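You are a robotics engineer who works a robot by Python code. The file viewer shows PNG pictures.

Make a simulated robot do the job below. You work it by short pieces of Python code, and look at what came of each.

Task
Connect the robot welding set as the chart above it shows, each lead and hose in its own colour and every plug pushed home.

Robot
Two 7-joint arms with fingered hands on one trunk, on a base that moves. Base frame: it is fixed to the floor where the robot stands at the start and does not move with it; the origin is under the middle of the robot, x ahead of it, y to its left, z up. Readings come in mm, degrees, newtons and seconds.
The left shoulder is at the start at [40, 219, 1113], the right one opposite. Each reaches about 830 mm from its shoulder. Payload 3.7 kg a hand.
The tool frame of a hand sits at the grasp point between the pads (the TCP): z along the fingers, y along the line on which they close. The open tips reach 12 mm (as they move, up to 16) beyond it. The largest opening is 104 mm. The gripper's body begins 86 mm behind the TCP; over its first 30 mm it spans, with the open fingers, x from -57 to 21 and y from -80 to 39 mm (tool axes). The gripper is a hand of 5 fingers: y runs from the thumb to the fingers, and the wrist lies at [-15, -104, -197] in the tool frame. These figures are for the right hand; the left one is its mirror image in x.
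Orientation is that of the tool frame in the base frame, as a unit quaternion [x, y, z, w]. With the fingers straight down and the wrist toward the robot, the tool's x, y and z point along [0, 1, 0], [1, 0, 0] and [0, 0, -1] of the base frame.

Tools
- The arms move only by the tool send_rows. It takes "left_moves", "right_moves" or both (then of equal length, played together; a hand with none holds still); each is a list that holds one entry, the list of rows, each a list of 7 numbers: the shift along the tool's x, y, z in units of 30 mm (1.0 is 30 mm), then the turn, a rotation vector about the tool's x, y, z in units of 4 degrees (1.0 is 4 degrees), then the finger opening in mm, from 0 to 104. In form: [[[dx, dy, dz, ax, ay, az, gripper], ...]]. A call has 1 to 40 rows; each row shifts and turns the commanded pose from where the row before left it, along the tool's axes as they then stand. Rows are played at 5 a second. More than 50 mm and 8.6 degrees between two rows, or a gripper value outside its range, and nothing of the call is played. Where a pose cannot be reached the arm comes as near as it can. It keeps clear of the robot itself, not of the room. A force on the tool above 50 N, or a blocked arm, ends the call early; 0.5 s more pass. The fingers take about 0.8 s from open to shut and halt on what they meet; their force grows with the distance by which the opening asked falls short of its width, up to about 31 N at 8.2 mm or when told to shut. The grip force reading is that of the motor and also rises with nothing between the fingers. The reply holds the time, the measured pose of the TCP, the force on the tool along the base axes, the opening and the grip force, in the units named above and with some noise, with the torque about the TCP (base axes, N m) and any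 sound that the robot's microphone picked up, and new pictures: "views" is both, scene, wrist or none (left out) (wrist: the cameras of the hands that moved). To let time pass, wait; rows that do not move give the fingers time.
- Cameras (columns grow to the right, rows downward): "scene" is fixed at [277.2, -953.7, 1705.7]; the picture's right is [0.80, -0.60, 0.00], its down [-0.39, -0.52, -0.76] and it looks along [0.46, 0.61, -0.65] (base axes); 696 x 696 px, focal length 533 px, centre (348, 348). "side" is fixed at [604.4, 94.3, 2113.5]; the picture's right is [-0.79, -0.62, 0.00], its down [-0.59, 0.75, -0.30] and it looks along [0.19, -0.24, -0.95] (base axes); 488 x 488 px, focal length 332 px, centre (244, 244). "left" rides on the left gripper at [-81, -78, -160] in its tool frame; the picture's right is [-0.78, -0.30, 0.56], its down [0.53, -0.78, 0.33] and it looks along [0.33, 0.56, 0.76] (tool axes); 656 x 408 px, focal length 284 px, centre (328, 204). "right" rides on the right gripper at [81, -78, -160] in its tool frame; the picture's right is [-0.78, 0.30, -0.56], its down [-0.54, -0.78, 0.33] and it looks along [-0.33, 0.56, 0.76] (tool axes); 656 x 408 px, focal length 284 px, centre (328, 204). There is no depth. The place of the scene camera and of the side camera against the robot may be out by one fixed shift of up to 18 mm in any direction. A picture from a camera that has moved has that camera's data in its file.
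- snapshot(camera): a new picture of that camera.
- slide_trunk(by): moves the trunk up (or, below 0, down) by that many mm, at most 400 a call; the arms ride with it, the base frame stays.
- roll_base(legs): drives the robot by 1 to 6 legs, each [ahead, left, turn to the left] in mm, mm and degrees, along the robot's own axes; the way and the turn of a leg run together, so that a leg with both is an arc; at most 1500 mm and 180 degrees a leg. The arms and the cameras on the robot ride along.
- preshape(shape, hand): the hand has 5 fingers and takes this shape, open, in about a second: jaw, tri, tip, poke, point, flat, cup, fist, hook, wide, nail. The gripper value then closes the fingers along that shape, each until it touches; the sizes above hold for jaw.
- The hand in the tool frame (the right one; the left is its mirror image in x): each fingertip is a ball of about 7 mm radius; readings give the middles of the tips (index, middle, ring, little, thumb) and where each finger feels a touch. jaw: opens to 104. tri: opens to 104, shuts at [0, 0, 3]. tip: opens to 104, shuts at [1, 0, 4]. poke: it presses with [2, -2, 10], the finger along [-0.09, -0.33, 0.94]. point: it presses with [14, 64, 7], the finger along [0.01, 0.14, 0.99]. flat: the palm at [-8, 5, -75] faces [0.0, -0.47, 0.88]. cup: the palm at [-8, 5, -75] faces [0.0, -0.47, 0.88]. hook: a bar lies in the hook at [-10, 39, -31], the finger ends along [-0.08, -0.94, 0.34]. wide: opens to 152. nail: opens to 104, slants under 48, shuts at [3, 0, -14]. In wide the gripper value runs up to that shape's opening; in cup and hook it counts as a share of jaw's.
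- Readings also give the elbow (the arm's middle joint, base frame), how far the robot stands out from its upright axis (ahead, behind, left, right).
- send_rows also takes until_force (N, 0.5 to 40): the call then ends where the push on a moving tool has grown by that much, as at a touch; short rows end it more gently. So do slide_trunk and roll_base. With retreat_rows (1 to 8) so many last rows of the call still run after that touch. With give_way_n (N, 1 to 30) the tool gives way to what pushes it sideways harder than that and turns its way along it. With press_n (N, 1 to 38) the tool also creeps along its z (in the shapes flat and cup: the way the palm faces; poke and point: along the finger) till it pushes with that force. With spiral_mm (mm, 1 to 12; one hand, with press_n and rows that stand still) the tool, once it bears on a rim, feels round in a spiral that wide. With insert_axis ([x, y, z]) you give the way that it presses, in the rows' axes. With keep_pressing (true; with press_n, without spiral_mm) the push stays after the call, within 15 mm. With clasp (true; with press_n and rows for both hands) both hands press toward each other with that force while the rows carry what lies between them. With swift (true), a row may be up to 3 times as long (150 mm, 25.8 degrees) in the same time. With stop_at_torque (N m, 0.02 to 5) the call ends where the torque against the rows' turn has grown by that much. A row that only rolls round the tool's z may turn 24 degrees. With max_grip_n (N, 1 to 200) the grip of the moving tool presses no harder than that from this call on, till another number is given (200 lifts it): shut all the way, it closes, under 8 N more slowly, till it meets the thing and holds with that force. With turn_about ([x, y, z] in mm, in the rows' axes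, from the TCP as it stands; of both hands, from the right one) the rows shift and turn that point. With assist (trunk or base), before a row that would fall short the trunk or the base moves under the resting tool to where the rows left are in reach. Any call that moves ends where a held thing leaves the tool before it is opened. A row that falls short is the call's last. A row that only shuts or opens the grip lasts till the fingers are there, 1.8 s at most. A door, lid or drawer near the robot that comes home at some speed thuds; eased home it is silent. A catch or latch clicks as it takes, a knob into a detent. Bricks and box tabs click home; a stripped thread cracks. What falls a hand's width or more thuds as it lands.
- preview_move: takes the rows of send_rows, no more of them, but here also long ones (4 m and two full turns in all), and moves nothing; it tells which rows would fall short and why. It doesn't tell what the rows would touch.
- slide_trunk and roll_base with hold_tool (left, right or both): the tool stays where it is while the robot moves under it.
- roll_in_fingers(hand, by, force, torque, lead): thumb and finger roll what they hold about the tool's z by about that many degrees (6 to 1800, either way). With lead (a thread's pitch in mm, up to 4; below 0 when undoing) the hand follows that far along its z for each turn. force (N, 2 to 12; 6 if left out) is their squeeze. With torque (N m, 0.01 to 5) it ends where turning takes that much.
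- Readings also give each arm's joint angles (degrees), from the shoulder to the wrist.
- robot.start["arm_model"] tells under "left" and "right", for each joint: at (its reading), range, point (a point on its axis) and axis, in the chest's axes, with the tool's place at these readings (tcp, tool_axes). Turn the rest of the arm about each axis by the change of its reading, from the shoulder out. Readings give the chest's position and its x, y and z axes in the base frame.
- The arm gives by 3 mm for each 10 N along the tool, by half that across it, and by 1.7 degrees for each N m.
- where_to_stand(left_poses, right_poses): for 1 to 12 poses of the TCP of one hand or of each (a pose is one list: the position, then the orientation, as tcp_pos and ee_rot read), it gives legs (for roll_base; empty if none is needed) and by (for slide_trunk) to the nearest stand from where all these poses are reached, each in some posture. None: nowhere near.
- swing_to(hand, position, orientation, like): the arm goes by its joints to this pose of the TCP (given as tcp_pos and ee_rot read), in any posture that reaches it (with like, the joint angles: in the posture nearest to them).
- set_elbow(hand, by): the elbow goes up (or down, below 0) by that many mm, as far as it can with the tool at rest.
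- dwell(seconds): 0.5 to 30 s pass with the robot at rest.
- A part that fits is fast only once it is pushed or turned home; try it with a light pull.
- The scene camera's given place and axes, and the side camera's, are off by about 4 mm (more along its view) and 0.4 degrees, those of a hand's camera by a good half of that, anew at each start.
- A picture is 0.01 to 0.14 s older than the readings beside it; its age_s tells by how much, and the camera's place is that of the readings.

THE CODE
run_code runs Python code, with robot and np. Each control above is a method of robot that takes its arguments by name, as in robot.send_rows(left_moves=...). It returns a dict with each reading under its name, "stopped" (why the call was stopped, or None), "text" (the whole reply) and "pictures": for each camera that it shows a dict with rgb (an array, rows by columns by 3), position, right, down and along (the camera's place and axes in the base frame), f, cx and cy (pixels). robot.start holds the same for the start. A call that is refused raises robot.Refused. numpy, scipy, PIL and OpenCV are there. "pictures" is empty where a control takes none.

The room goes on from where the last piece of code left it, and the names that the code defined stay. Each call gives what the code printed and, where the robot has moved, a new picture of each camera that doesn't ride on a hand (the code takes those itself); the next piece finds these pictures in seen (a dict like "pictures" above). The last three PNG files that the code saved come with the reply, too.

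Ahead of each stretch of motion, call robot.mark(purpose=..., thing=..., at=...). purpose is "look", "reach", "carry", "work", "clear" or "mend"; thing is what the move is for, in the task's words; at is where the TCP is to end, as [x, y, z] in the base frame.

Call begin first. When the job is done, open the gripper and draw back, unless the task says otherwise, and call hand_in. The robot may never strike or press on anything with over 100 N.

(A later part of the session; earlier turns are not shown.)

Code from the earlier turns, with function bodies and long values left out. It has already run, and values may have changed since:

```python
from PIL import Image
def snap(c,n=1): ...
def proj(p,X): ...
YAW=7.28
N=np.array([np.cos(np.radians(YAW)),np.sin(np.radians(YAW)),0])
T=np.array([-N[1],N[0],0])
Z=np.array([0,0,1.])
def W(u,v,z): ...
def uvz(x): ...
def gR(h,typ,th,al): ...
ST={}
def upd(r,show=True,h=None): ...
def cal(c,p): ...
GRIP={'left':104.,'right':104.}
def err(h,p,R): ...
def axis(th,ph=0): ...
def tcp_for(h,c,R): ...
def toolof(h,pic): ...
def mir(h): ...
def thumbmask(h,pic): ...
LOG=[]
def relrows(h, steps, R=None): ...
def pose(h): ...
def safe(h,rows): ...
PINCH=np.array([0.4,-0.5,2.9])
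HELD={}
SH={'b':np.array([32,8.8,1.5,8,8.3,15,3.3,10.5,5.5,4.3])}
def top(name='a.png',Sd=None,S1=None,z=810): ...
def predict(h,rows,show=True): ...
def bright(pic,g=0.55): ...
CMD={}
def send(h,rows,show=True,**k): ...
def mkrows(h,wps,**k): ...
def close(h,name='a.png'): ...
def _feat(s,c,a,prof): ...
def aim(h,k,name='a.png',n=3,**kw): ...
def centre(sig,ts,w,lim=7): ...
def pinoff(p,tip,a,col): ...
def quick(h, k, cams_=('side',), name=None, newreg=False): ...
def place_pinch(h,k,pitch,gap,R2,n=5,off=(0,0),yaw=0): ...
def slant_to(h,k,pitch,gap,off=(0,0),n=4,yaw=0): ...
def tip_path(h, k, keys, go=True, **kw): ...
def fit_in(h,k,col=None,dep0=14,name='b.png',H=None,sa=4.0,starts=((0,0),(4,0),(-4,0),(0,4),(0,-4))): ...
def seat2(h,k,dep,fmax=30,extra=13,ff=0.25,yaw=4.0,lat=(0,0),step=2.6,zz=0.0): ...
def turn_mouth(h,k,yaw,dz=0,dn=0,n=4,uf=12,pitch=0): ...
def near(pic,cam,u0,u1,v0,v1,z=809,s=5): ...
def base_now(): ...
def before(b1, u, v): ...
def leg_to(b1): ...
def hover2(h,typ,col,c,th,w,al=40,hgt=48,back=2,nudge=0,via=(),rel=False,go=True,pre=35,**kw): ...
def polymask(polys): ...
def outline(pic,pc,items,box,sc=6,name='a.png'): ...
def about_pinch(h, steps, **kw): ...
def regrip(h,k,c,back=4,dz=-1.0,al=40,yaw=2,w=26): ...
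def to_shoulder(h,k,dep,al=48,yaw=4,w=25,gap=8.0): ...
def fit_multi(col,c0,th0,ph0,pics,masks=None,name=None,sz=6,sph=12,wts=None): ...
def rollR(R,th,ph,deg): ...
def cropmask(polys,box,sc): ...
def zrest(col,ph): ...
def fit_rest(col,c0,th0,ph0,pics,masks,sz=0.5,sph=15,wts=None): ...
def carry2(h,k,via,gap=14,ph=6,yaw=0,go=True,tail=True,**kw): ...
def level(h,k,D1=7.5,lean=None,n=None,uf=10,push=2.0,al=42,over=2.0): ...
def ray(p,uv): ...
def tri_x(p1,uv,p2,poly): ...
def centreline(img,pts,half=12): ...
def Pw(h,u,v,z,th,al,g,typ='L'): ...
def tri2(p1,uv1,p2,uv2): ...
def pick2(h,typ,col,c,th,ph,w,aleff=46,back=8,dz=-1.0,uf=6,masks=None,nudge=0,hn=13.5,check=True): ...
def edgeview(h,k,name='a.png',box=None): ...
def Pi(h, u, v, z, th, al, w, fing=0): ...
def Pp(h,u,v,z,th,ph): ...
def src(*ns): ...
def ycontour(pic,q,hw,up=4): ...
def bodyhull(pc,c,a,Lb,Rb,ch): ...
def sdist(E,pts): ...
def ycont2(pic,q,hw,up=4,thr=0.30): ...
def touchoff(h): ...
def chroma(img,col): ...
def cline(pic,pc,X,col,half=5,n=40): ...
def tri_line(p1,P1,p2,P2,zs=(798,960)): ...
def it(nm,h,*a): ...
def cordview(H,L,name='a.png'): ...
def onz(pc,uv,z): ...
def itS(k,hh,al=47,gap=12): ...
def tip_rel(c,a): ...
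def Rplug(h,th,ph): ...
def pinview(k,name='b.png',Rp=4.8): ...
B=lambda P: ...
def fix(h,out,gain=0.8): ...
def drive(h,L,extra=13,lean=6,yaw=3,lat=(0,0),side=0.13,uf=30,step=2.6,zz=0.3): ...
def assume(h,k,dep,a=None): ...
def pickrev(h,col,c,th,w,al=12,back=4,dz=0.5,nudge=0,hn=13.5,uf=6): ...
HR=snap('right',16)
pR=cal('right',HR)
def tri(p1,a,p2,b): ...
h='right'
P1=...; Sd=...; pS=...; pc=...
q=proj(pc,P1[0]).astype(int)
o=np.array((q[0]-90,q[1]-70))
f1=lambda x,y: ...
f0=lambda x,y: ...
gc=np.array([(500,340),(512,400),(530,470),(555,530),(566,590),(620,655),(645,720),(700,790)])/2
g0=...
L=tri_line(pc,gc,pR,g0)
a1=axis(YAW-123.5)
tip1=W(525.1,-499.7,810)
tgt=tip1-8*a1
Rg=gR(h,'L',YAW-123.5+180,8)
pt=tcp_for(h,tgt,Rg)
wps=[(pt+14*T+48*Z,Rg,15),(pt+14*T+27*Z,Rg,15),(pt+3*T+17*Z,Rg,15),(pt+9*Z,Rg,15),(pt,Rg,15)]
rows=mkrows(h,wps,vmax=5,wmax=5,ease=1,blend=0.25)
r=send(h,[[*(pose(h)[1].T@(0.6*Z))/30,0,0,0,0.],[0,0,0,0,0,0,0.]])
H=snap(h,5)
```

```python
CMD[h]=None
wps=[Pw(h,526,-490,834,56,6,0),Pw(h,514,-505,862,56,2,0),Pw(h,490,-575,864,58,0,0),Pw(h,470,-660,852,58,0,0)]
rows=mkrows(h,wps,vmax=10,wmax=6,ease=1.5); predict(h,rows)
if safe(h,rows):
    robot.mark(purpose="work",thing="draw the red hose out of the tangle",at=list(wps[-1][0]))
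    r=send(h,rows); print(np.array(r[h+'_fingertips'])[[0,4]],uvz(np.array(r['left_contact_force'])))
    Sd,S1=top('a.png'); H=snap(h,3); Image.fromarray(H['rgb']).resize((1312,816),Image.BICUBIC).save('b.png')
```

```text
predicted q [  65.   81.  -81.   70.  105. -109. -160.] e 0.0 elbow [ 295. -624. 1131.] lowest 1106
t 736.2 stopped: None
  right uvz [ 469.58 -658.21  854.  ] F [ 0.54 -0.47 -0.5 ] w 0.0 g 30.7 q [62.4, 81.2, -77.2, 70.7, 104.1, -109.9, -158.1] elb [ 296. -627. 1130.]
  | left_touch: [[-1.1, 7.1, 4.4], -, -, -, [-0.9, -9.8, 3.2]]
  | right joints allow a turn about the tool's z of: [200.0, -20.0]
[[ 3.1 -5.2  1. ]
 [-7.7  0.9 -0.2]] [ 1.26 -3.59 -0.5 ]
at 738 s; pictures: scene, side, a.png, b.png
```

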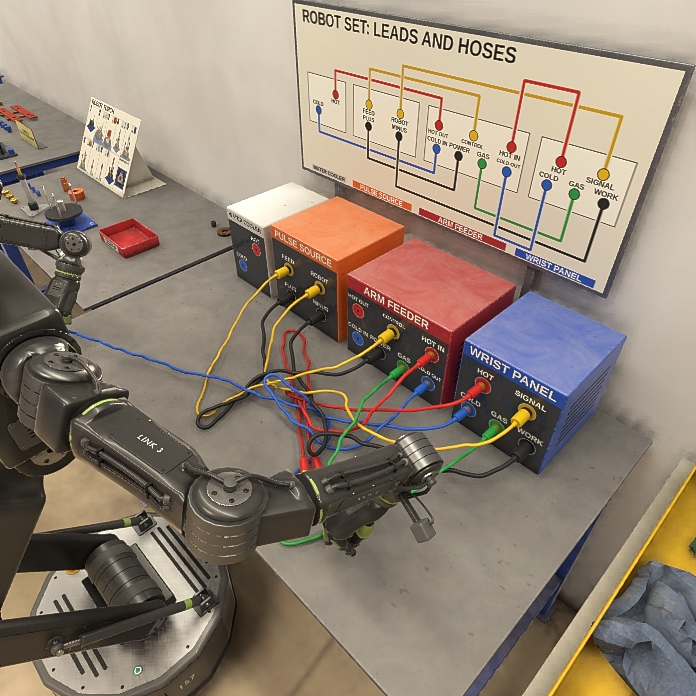

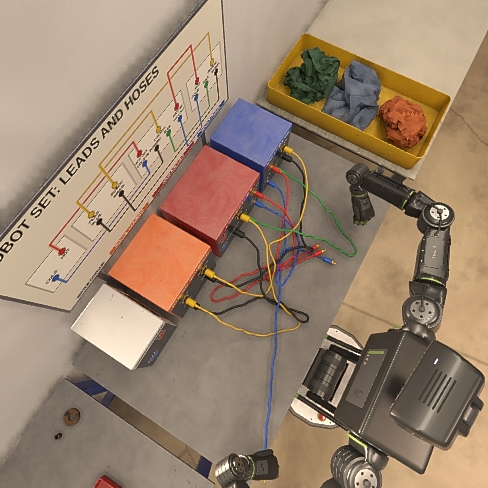

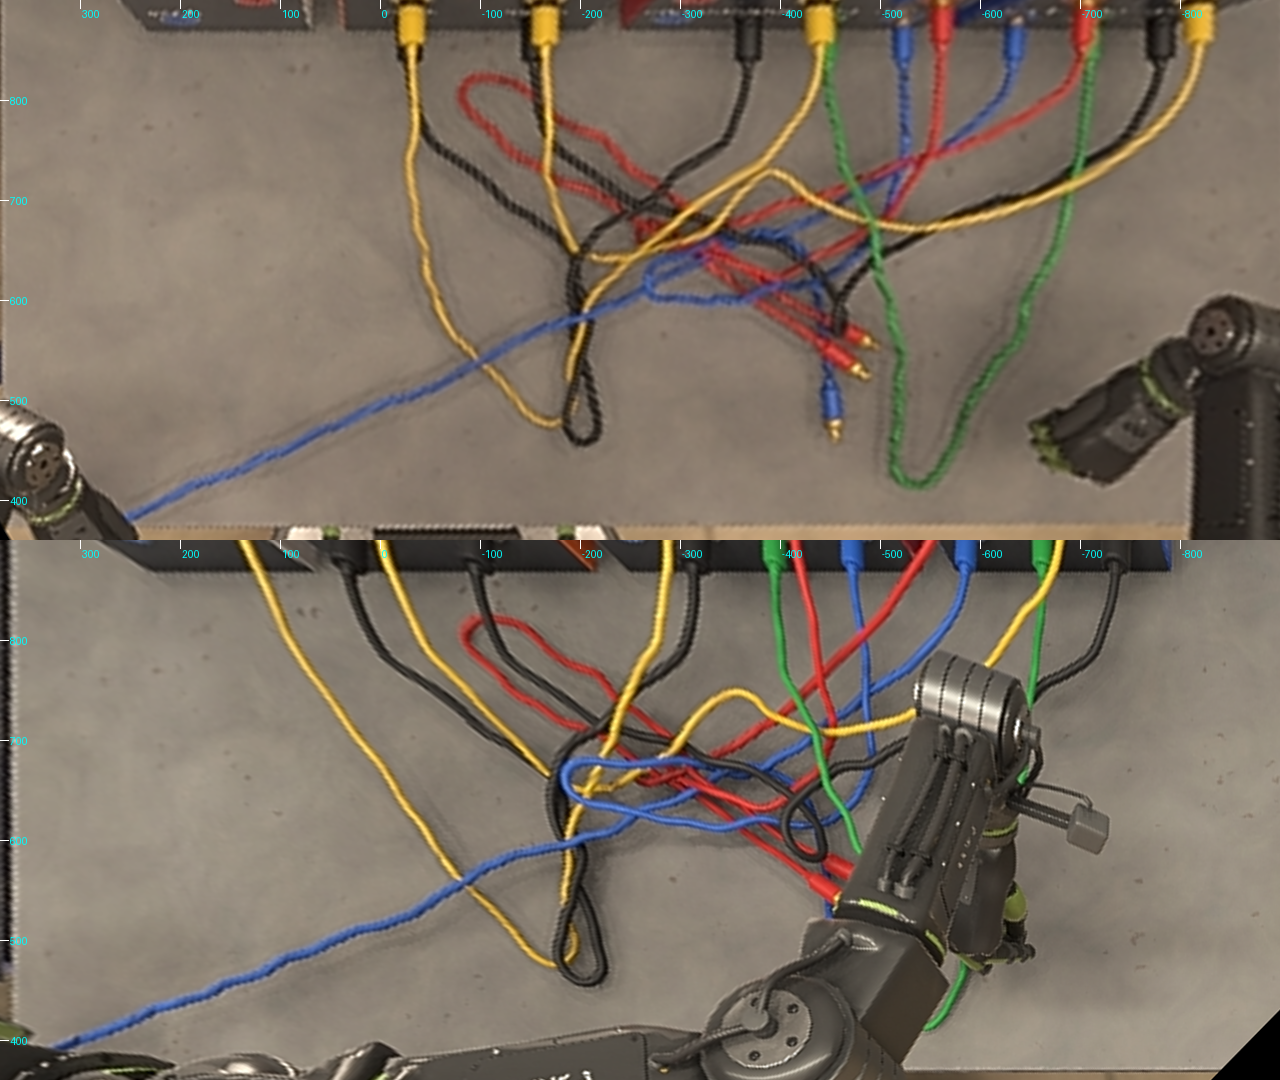

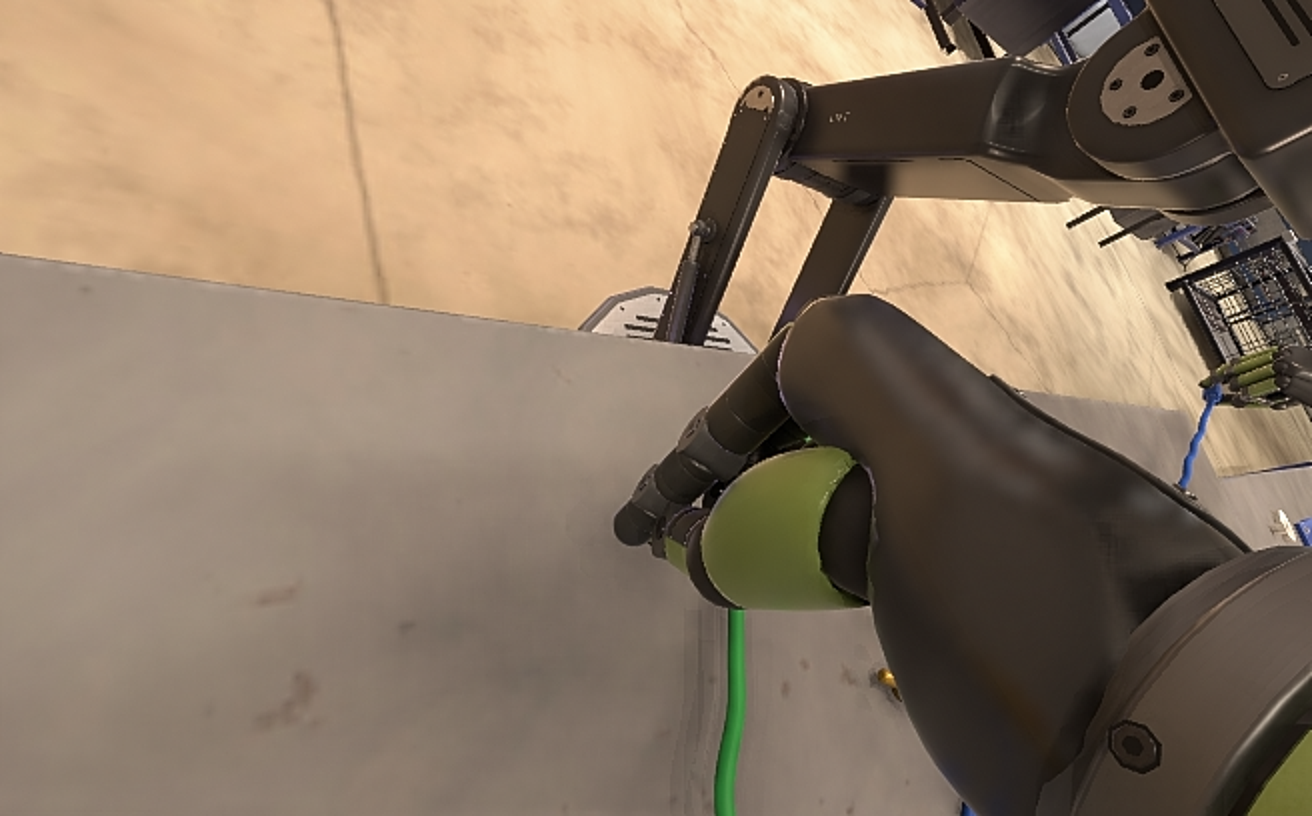

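```python
CMD[h]=None
wps=[Pw(h,510,-545,900,56,10,26),Pw(h,538,-468,886,56,10,26)]
rows=mkrows(h,wps,vmax=28,wmax=6); predict(h,rows)
if safe(h,rows):
    robot.mark(purpose="mend",thing="red plug",at=list(wps[-1][0]-70*Z))
    r=send(h,rows); H=snap(h,6); LOG.append(('above r',H,dict(ST))); pc=cal(h,H); Sd=snap('side',10); pS=cal('side',Sd)
    Image.fromarray(near(Sd,'side',460,620,-560,-400,810,5)).save('a.png')
    Image.fromarray(bright(H)['rgb'] if isinstance(bright(H),dict) else bright(H)).crop((230,220,410,380)).resize((1080,960),Image.BICUBIC).save('b.png')
```

```text
predicted q [  66.   74.  -73.   92.  118. -100. -130.] e 0.0 elbow [ 330. -613. 1118.] lowest 1118
t 742.8 stopped: None
  right uvz [ 538.76 -467.04  890.7 ] F [-0.42 -0.15  0.2 ] w 25.6 g 0.1 q [65.2, 73.6, -72.1, 92.8, 117.3, -100.2, -129.2] elb [ 334. -615. 1119.]
  | left_touch: [[-0.6, 7.1, 4.3], -, -, -, [-1.1, -10.7, 3.3]]
  | right joints allow a turn about the tool's z of: [120.0, -60.0]
at 743 s; pictures: scene, side, a.png, b.png
```

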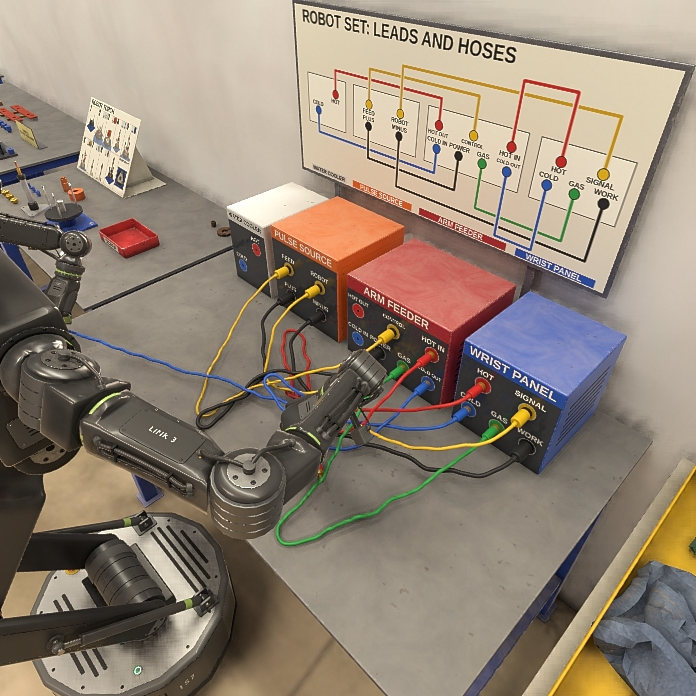

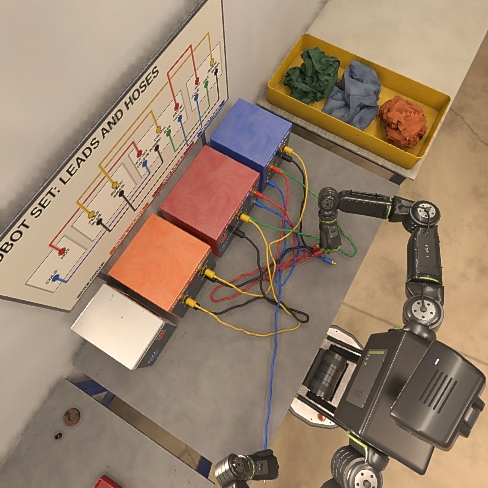

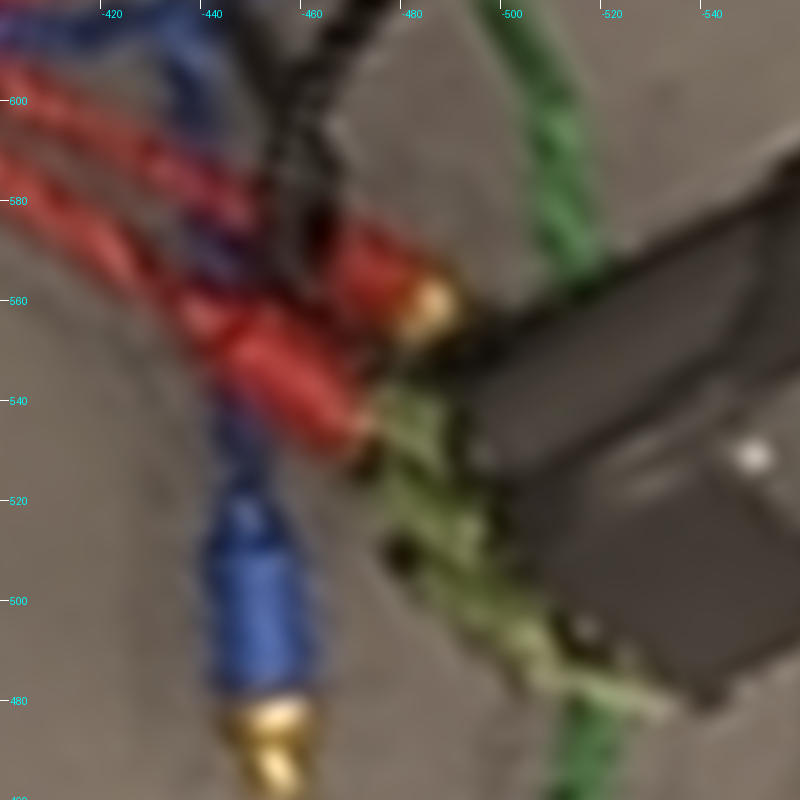

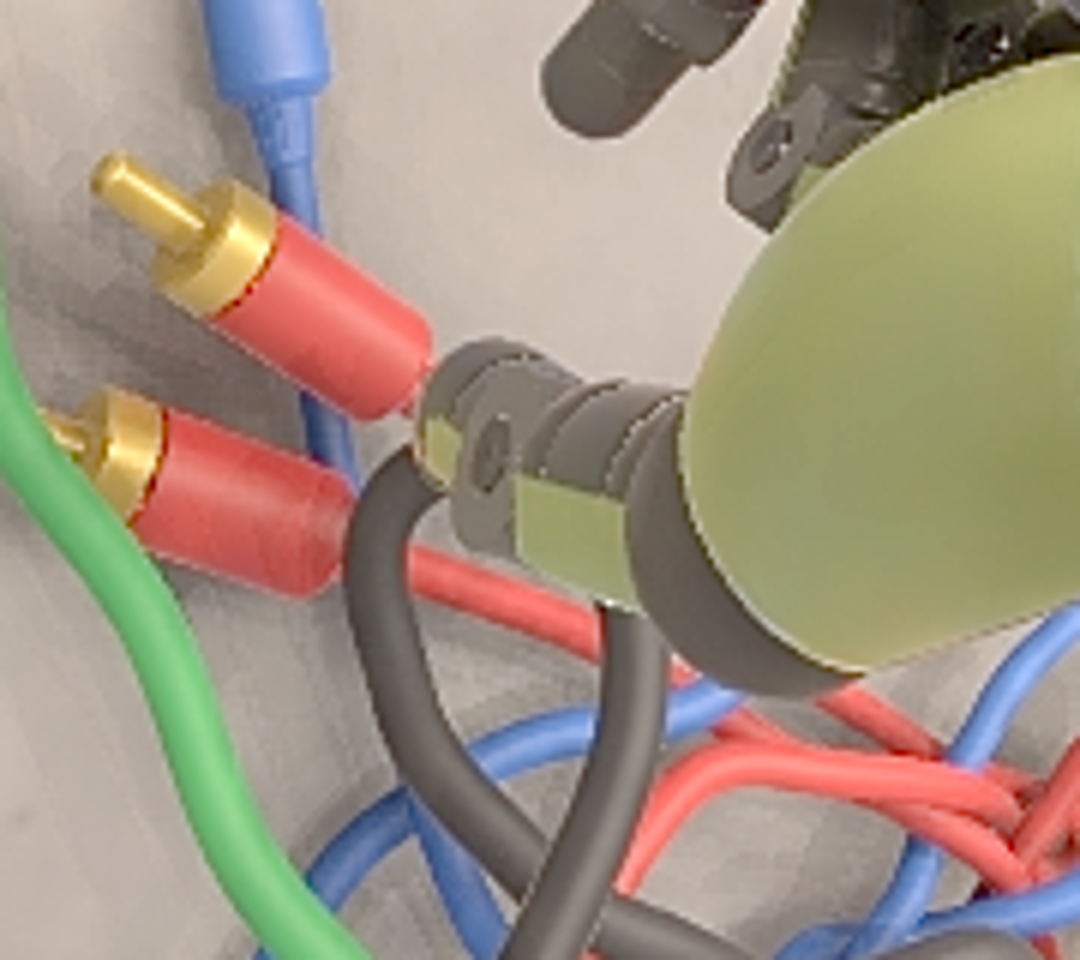

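```python
f2=lambda x,y:np.array((230,220))+np.array((x,y))/6
print(tri(pc,f2(320,315),pS,proj(pS,W(546,-455,810))), tri(pc,f2(240,500),pS,proj(pS,W(569,-467,810))))
c0=W(*tri(pc,f2(320,315),pS,proj(pS,W(546,-455,810)))[0])
P1=fit_multi('r',c0,YAW-128,0,[pc],masks=[thumbmask(h,H)],sz=1.5,sph=10)
c0=W(*tri(pc,f2(240,500),pS,proj(pS,W(569,-467,810)))[0])
P2=fit_multi('r',c0,YAW-113,-5,[pc],masks=[thumbmask(h,H)],sz=1.5,sph=10)
outline(H,pc,[(P1[0],axis(P1[1],P1[2]),SH['r']),(P2[0],axis(P2[1],P2[2]),SH['r'])],np.array((230,220,350,340)),8,'a.png')
n_=axis(P1[1]+90); print('P2 lateral',[(round(float((P2[0]+s*axis(P2[1],P2[2])-P1[0])@axis(P1[1])),1),round(float((P2[0]+s*axis(P2[1],P2[2])-P1[0])@n_),1)) for s in (-16,0,16,23)])
print('curl',tri(pc,f2(420,470),pS,proj(pS,W(563,-455,810))))
```

```text
(array([ 546.6, -451.3,  820.2]), 0.4) (array([ 569.5, -464.6,  816.6]), 0.7)
  multi: uvz [ 547.28 -451.65  819.92] th rel -126.2 pitch 0.2 cost 1.36
  multi: uvz [ 570.44 -464.53  814.63] th rel -117.3 pitch -7.2 cost 2.40
P2 lateral [(-18.9, 23.9), (-3.3, 26.3), (12.4, 28.7), (19.3, 29.8)]
curl (array([ 566.4, -446.6,  834.1]), 5.2)
at 743 s; pictures: a.png
```

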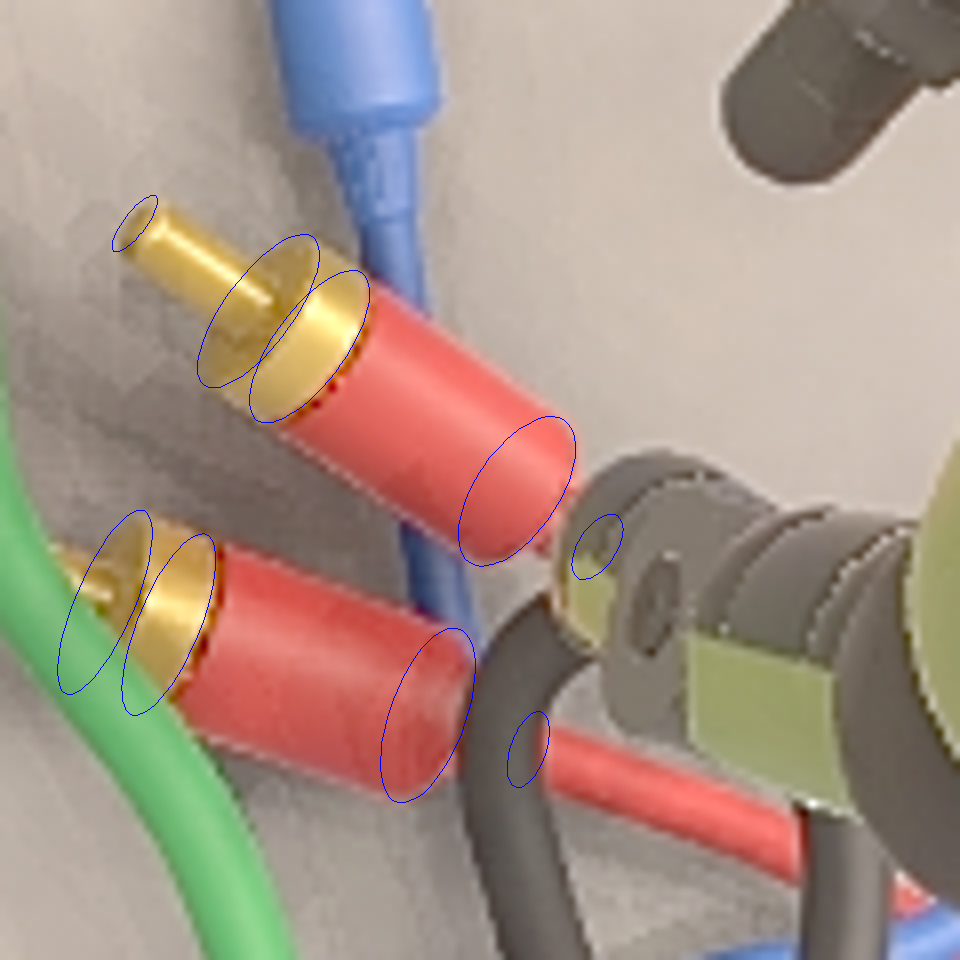

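```python
out=pickrev(h,'r',P1[0],P1[1],22,al=14,back=-2,dz=0,nudge=1.5,hn=12) if 0 else None
def down_rev(h,col,c,th,w,al,s,nudge,hn=12,uf=6):
    a=axis(th); Rg=gR(h,'L',th-180,al); pt=tcp_for(h,c+s*a,Rg); y=Rg[:,1]; CMD[h]=None
    wps=[(pt+34*Z+nudge*y,Rg,w),(pt+hn*Z+nudge*y,Rg,w),(pt+0.55*hn*Z,Rg,w),(pt,Rg,w)]
    rows=mkrows(h,wps,vmax=5,wmax=5,ease=1,blend=0.25)
    if not safe(h,rows): return None
    r=send(h,rows,until_force=uf); err(h,pt,Rg)
    H=snap(h,4); LOG.append(('open '+col,H,dict(ST))); p,R=toolof(h,H); pc=cal(h,H)
    F=fit_multi(col,c,th,0,[pc],masks=[thumbmask(h,H)],sz=1.5,sph=10); a=axis(F[1],F[2]); e=F[0]+s*a-(p+R@(PINCH*mir(h))); print('  off: along %.1f side %.1f up %.1f'%(e@a,e@y,e[2]))
    cT=R.T@(F[0]-p); cT[1]=0; HELD[h]=dict(col=col,typ='L',cT=cT,cT0=cT,aT=R.T@a,al=al)
    q=proj(pc,F[0]).astype(int); outline(H,pc,[(F[0],a,SH[col])],np.array((q[0]-60,q[1]-60,q[0]+60,q[1]+70)),6,'a.png'); return F
F=down_rev(h,'r',P1[0],P1[1],22,14,2,1.5)
```

```text
t 746.2 stopped: None
  right uvz [ 543.9  -455.19  821.9 ] F [-0.22 -0.17  0.7 ] w 20.5 g 0.0 q [61.9, 71.9, -79.6, 89.4, 118.4, -88.2, -136.2] elb [ 337. -610. 1105.]
  | left_touch: [[-0.1, 7.0, 4.8], -, -, -, [-1.2, -10.3, 2.8]]
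  | right joints allow a turn about the tool's z of: [120.0, -60.0]
  err uvz [-0.77 -1.97 -1.46] rot [-0.03  0.14 -0.22]
  multi: uvz [ 547.03 -451.91  819.64] th rel -126.8 pitch -0.5 cost 1.07
  off: along -1.7 side 0.6 up 1.2
at 746 s; pictures: scene, side, a.png
```

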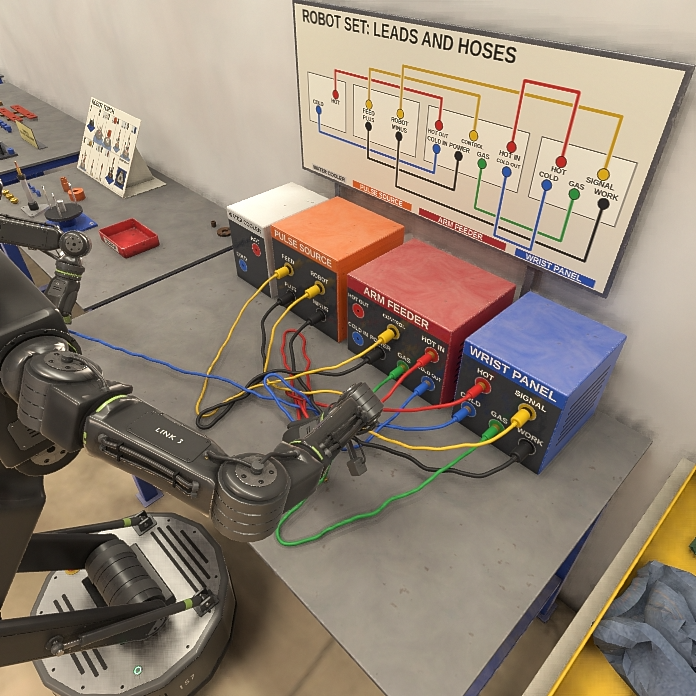

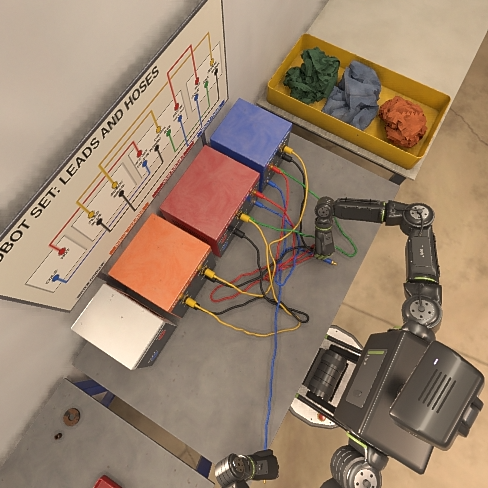

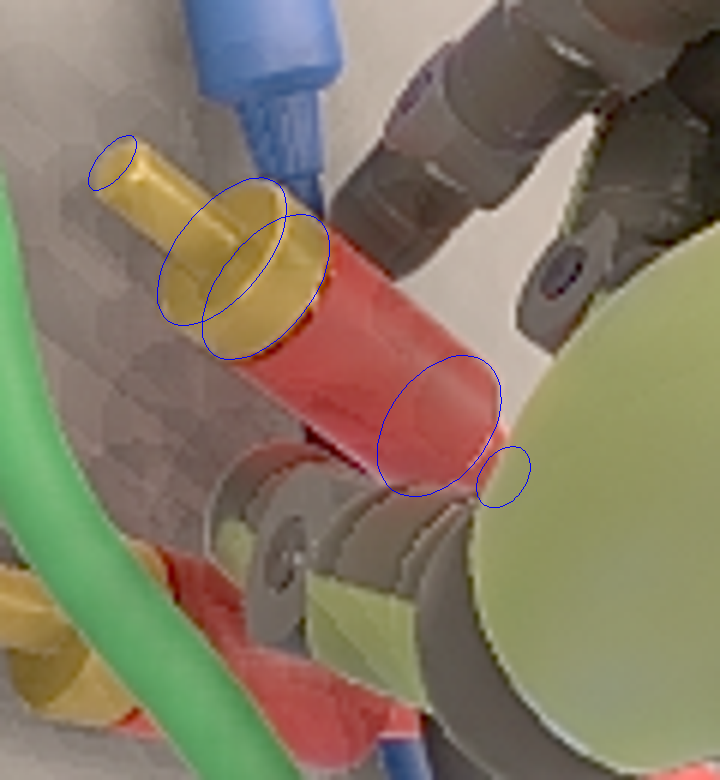

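```python
ok=close(h,'a.png')
def both(rl,rr,**k):
    n=max(len(rl),len(rr)); gl=rl[-1][6] if rl else GRIP['left']; gr=rr[-1][6] if rr else GRIP['right']
    rl=rl+[[0,0,0,0,0,0,float(gl)]]*(n-len(rl)); rr=rr+[[0,0,0,0,0,0,float(gr)]]*(n-len(rr))
    t=robot.preview_move(left_moves=[rl[:40]],right_moves=[rr[:40]])['text']
    if not t.startswith('every row'): print('PREVIEW',t[:400]); return None
    for i in range(0,n,40):
        r=upd(robot.send_rows(left_moves=[rl[i:i+40]],right_moves=[rr[i:i+40]],**k))
        if r['stopped']: break
    GRIP['left']=gl; GRIP['right']=gr; CMD.clear(); return r
if ok:
    CMD[h]=None
    wps=[Pw(h,536,-464,842,55,8,0),Pw(h,520,-495,866,55,2,0),Pw(h,497,-555,866,56,0,0)]
    rows=mkrows(h,wps,vmax=9,wmax=6,ease=1.5); predict(h,rows)
    dl=0.4*N-0.92*T; rl=relrows('left',[dl*s for s in (4,8,10,8,5)])
    robot.mark(purpose="work",thing="draw the red hose out of the tangle",at=list(wps[-1][0]))
    r=both(rl,rows); print(np.array(r[h+'_fingertips'])[[0,4]])
    Sd,S1=top('b.png'); H=snap(h,3); Image.fromarray(H['rgb']).save('c.png')
```

```text
closed w 8.2 g 31.2 F [-1.0, 0.1, 0.7] touch [[-0.5, 8.9, 3.7], None, None, None, [0.1, -8.8, 4.8]] tips [[0.5, 13.2, 4.2], [0.2, -11.9, 3.3]]
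  held: yaw -127.1 pitch -1.6 cost 1.11 | tool c [-4.28  0.22  3.4 ] a [0.977, 0.013, -0.213] pinch s=4.5 off [0.28 0.37 1.3 ]
  hold ok: True
  predicted q [  68.   79.  -80.   87.  111. -105. -137.] e 0.0 elbow [ 306. -620. 1130.] lowest 1105
t 751.2 stopped: None
  left uvz [375.63 268.36 851.3 ] F [ 0.38 -1.76 -0.3 ] w 8.4 g 30.8 q [98.3, 84.8, -123.2, 122.8, 108.2, -91.9, -106.9] elb [ 275.  438. 1151.]
  right uvz [ 497.47 -552.69  869.5 ] F [-0.35  1.96 -0.5 ] w 7.6 g 30.6 q [66.2, 79.0, -77.9, 87.8, 111.2, -106.1, -136.2] elb [ 304. -622. 1127.]
  | left_touch: [[-0.5, 7.9, 4.2], -, -, -, [-0.4, -10.1, 3.6]]
  | right_touch: [[-0.7, 9.3, 2.8], -, -, -, [-1.5, -7.6, 4.6]]
  | left joints allow a turn about the tool's z of: [100.0, -100.0]
  | right joints allow a turn about the tool's z of: [130.0, -50.0]
[[  0.5  13.2   4.2]
 [ -1.3 -11.5   2.8]]
at 751 s; pictures: scene, side, a.png, b.png, c.png
```

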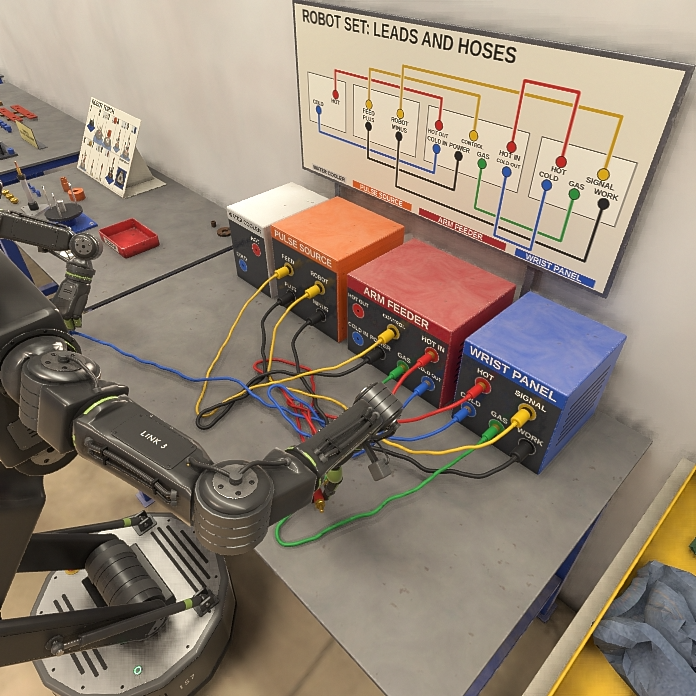

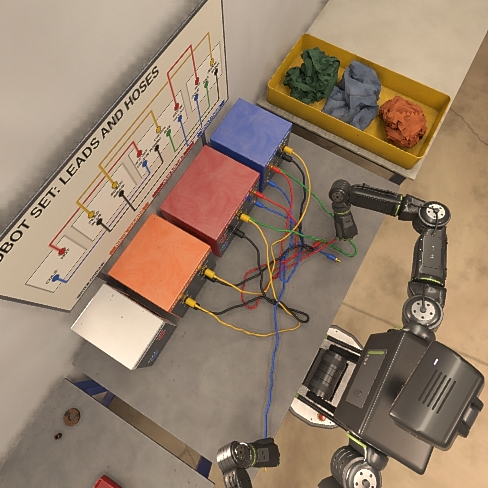

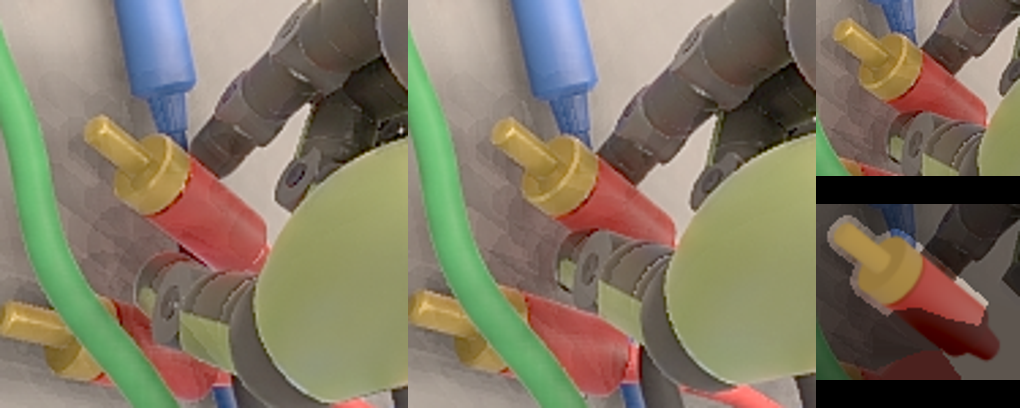

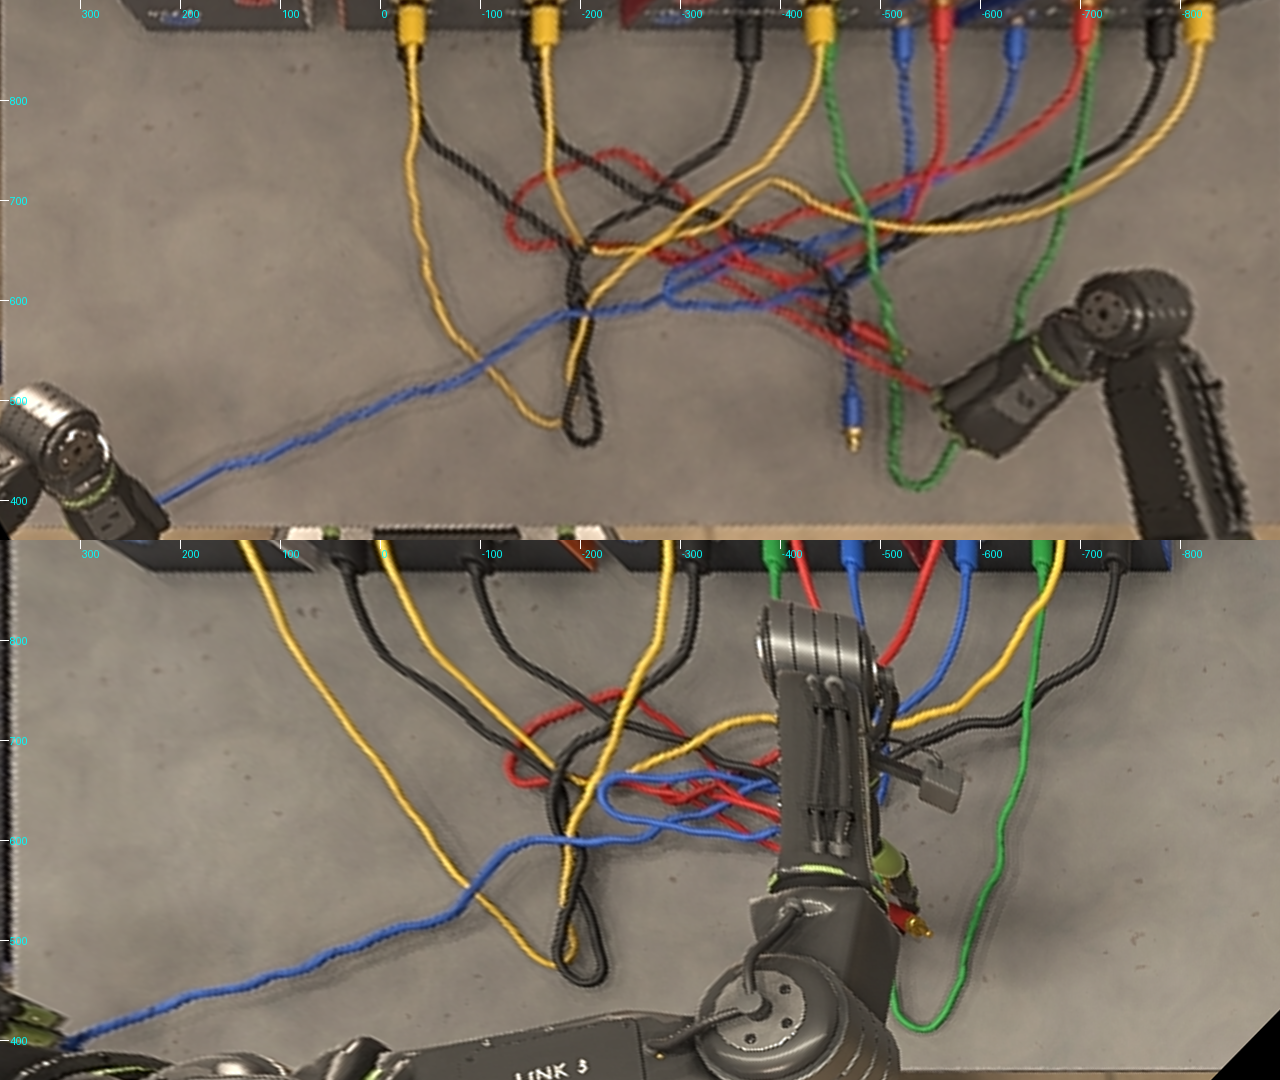

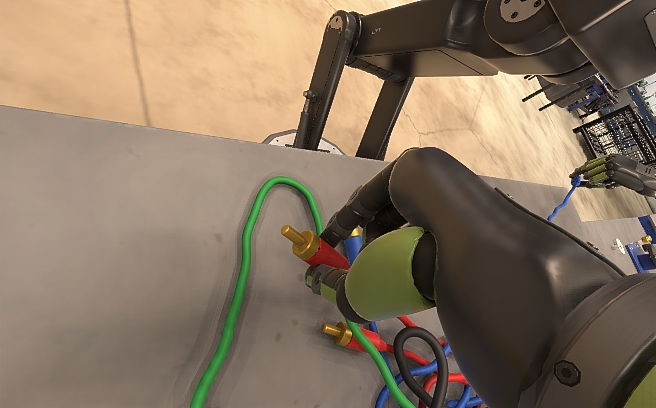

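```python
CMD[h]=None
wps=[Pw(h,476,-630,858,52,2,0),Pw(h,462,-685,835,50,6,0),Pw(h,461,-690,814,50,8,0)]
rows=mkrows(h,wps,vmax=11,wmax=6,ease=1.5); predict(h,rows)
if safe(h,rows):
    robot.mark(purpose="carry",thing="red plug",at=list(wps[-1][0]))
    r=send(h,rows); print(np.array(r[h+'_fingertips'])[[0,4]],uvz(np.array(r['left_contact_force'])))
    Sd,S1=top('b.png'); H=snap(h,3); Image.fromarray(H['rgb']).save('c.png')
```

```text
predicted q [  36.   77.  -48.   53.  103. -109. -170.] e 0.0 elbow [ 293. -617. 1094.] lowest 1094
t 755.1 stopped: None
  right uvz [ 458.61 -690.38  816.3 ] F [0.53 1.75 0.2 ] w 7.4 g 31.0 q [58.6, 79.8, -82.2, 54.3, 113.9, -103.2, -171.4] elb [ 299. -627. 1123.]
  | left_touch: [[-0.8, 6.7, 4.3], -, -, -, [-0.5, -9.7, 2.1]]
  | right_touch: [[-0.1, 10.5, 3.5], -, -, -, [-1.3, -7.2, 3.3]]
  | right joints allow a turn about the tool's z of: [80.0, 0.0]
[[ -0.4  13.4   3.5]
 [ -0.9 -11.8   3. ]] [ 0.58 -0.98 -0.7 ]
at 755 s; pictures: scene, side, b.png, c.png
```

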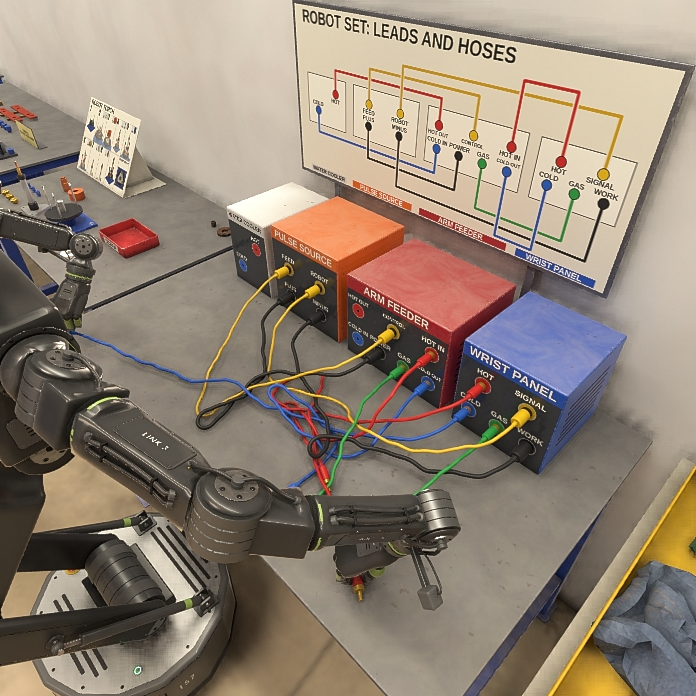

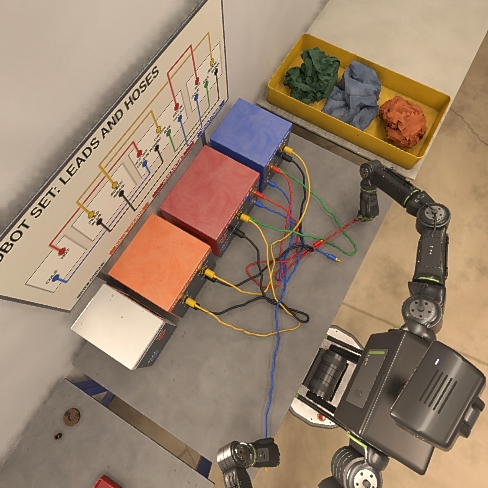

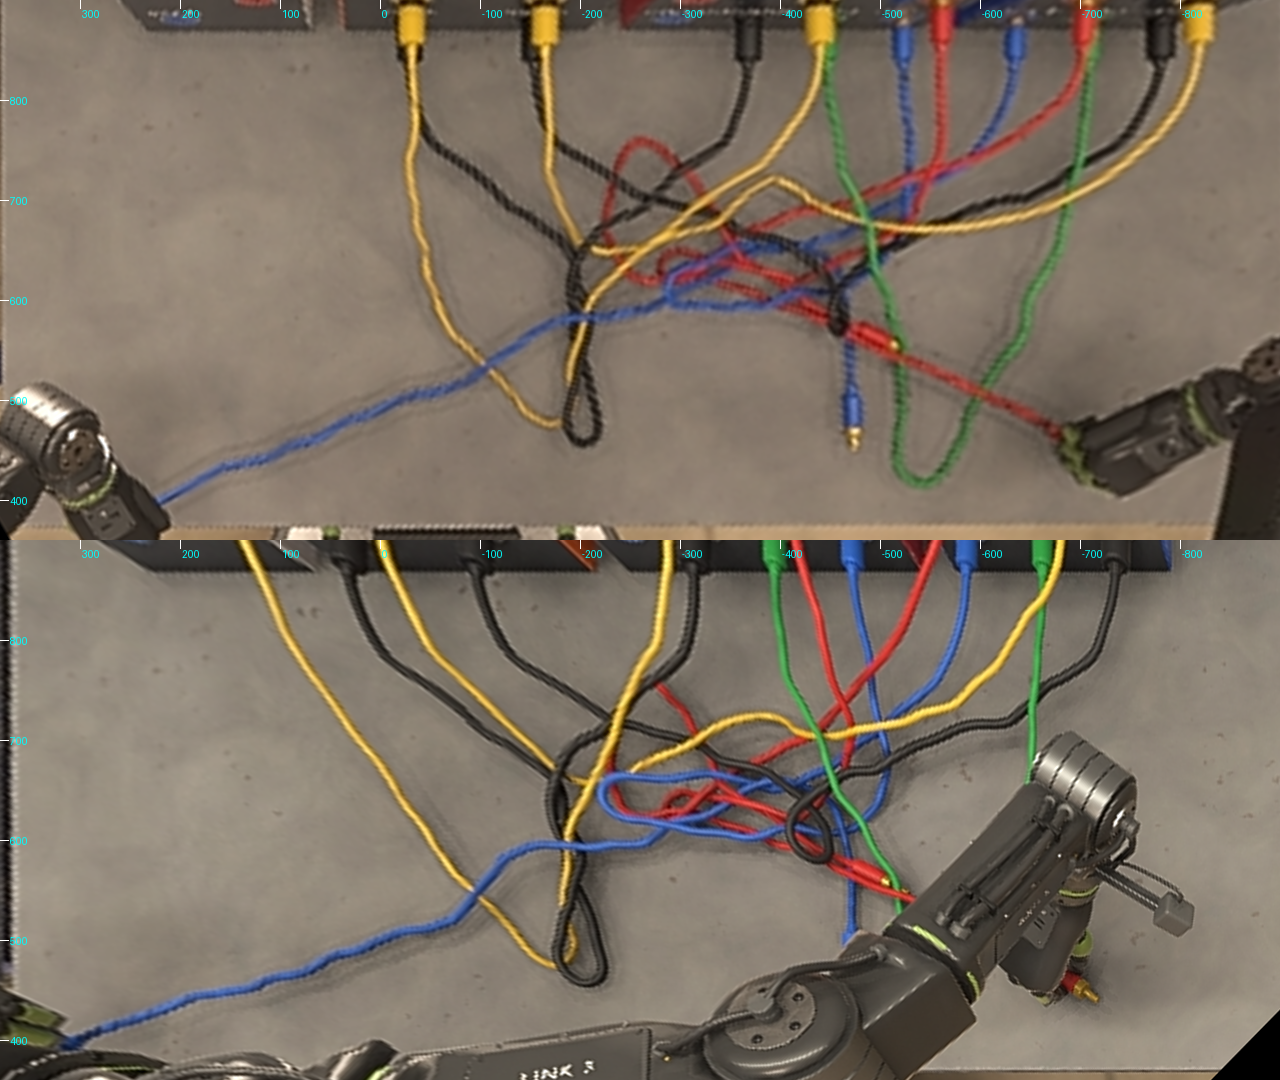

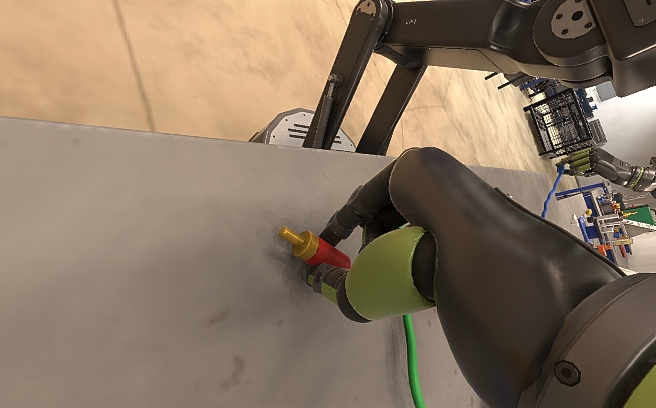

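```python
CMD[h]=None
wps=[Pw(h,452,-682,845,50,6,0),Pw(h,422,-664,842,50,6,0),Pw(h,422,-660,812,50,8,0)]
rows=mkrows(h,wps,vmax=13,wmax=6,ease=1.5); predict(h,rows)
if safe(h,rows):
    robot.mark(purpose="carry",thing="red plug",at=list(wps[-1][0]))
    r=send(h,rows)
    robot.mark(purpose="clear",thing="red plug",at=list(pose(h)[0]+60*Z))
    r=send(h,[[0,0,0,0,0,0,32.]],show=False)
    wps=[Pw(h,424,-662,870,50,8,32),Pw(h,500,-560,905,60,8,28),Pw(h,560,-487,892,68,8,26)]
    rows=mkrows(h,wps,vmax=28,wmax=6); predict(h,rows)
    if safe(h,rows):
        robot.mark(purpose="reach",thing="second red plug",at=list(wps[-1][0]-78*Z))
        r=send(h,rows); H=snap(h,6); LOG.append(('above r',H,dict(ST))); pc=cal(h,H); Sd,S1=top('a.png'); pS=cal('side',Sd)
        Image.fromarray(bright(H)['rgb'] if isinstance(bright(H),dict) else bright(H)).crop((200,200,440,408)).resize((1200,1040),Image.BICUBIC).save('b.png')
```

```text
predicted q [  41.   89.  -69.   71.  117.  -96. -166.] e 0.0 elbow [ 254. -631. 1145.] lowest 1113
t 757.7 stopped: None
  right uvz [ 419.91 -660.33  812.9 ] F [0.06 0.5  0.3 ] w 7.4 g 31.0 q [54.9, 89.0, -84.0, 72.3, 117.5, -95.1, -165.3] elb [ 253. -635. 1149.]
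  | left_touch: [[-1.1, 7.2, 3.8], -, -, -, [-1.0, -9.3, 3.4]]
  | right_touch: [[1.5, 9.7, 4.8], -, -, -, [1.6, -6.8, 3.2]]
  | right joints allow a turn about the tool's z of: [180.0, -10.0]
  predicted q [  69.   67.  -73.   83.  111. -111. -141.] e 0.0 elbow [ 364. -598. 1113.] lowest 1113
t 762.1 stopped: None
  right uvz [ 561.01 -487.82  895.  ] F [-0.53 -0.23  0.3 ] w 25.7 g 0.1 q [69.6, 67.2, -72.5, 84.1, 112.0, -111.6, -139.4] elb [ 362. -601. 1109.]
  | left_touch: [[-1.6, 6.6, 4.5], -, -, -, [-0.4, -9.3, 2.9]]
  | right joints allow a turn about the tool's z of: [130.0, -40.0]
at 762 s; pictures: scene, side, a.png, b.png
```

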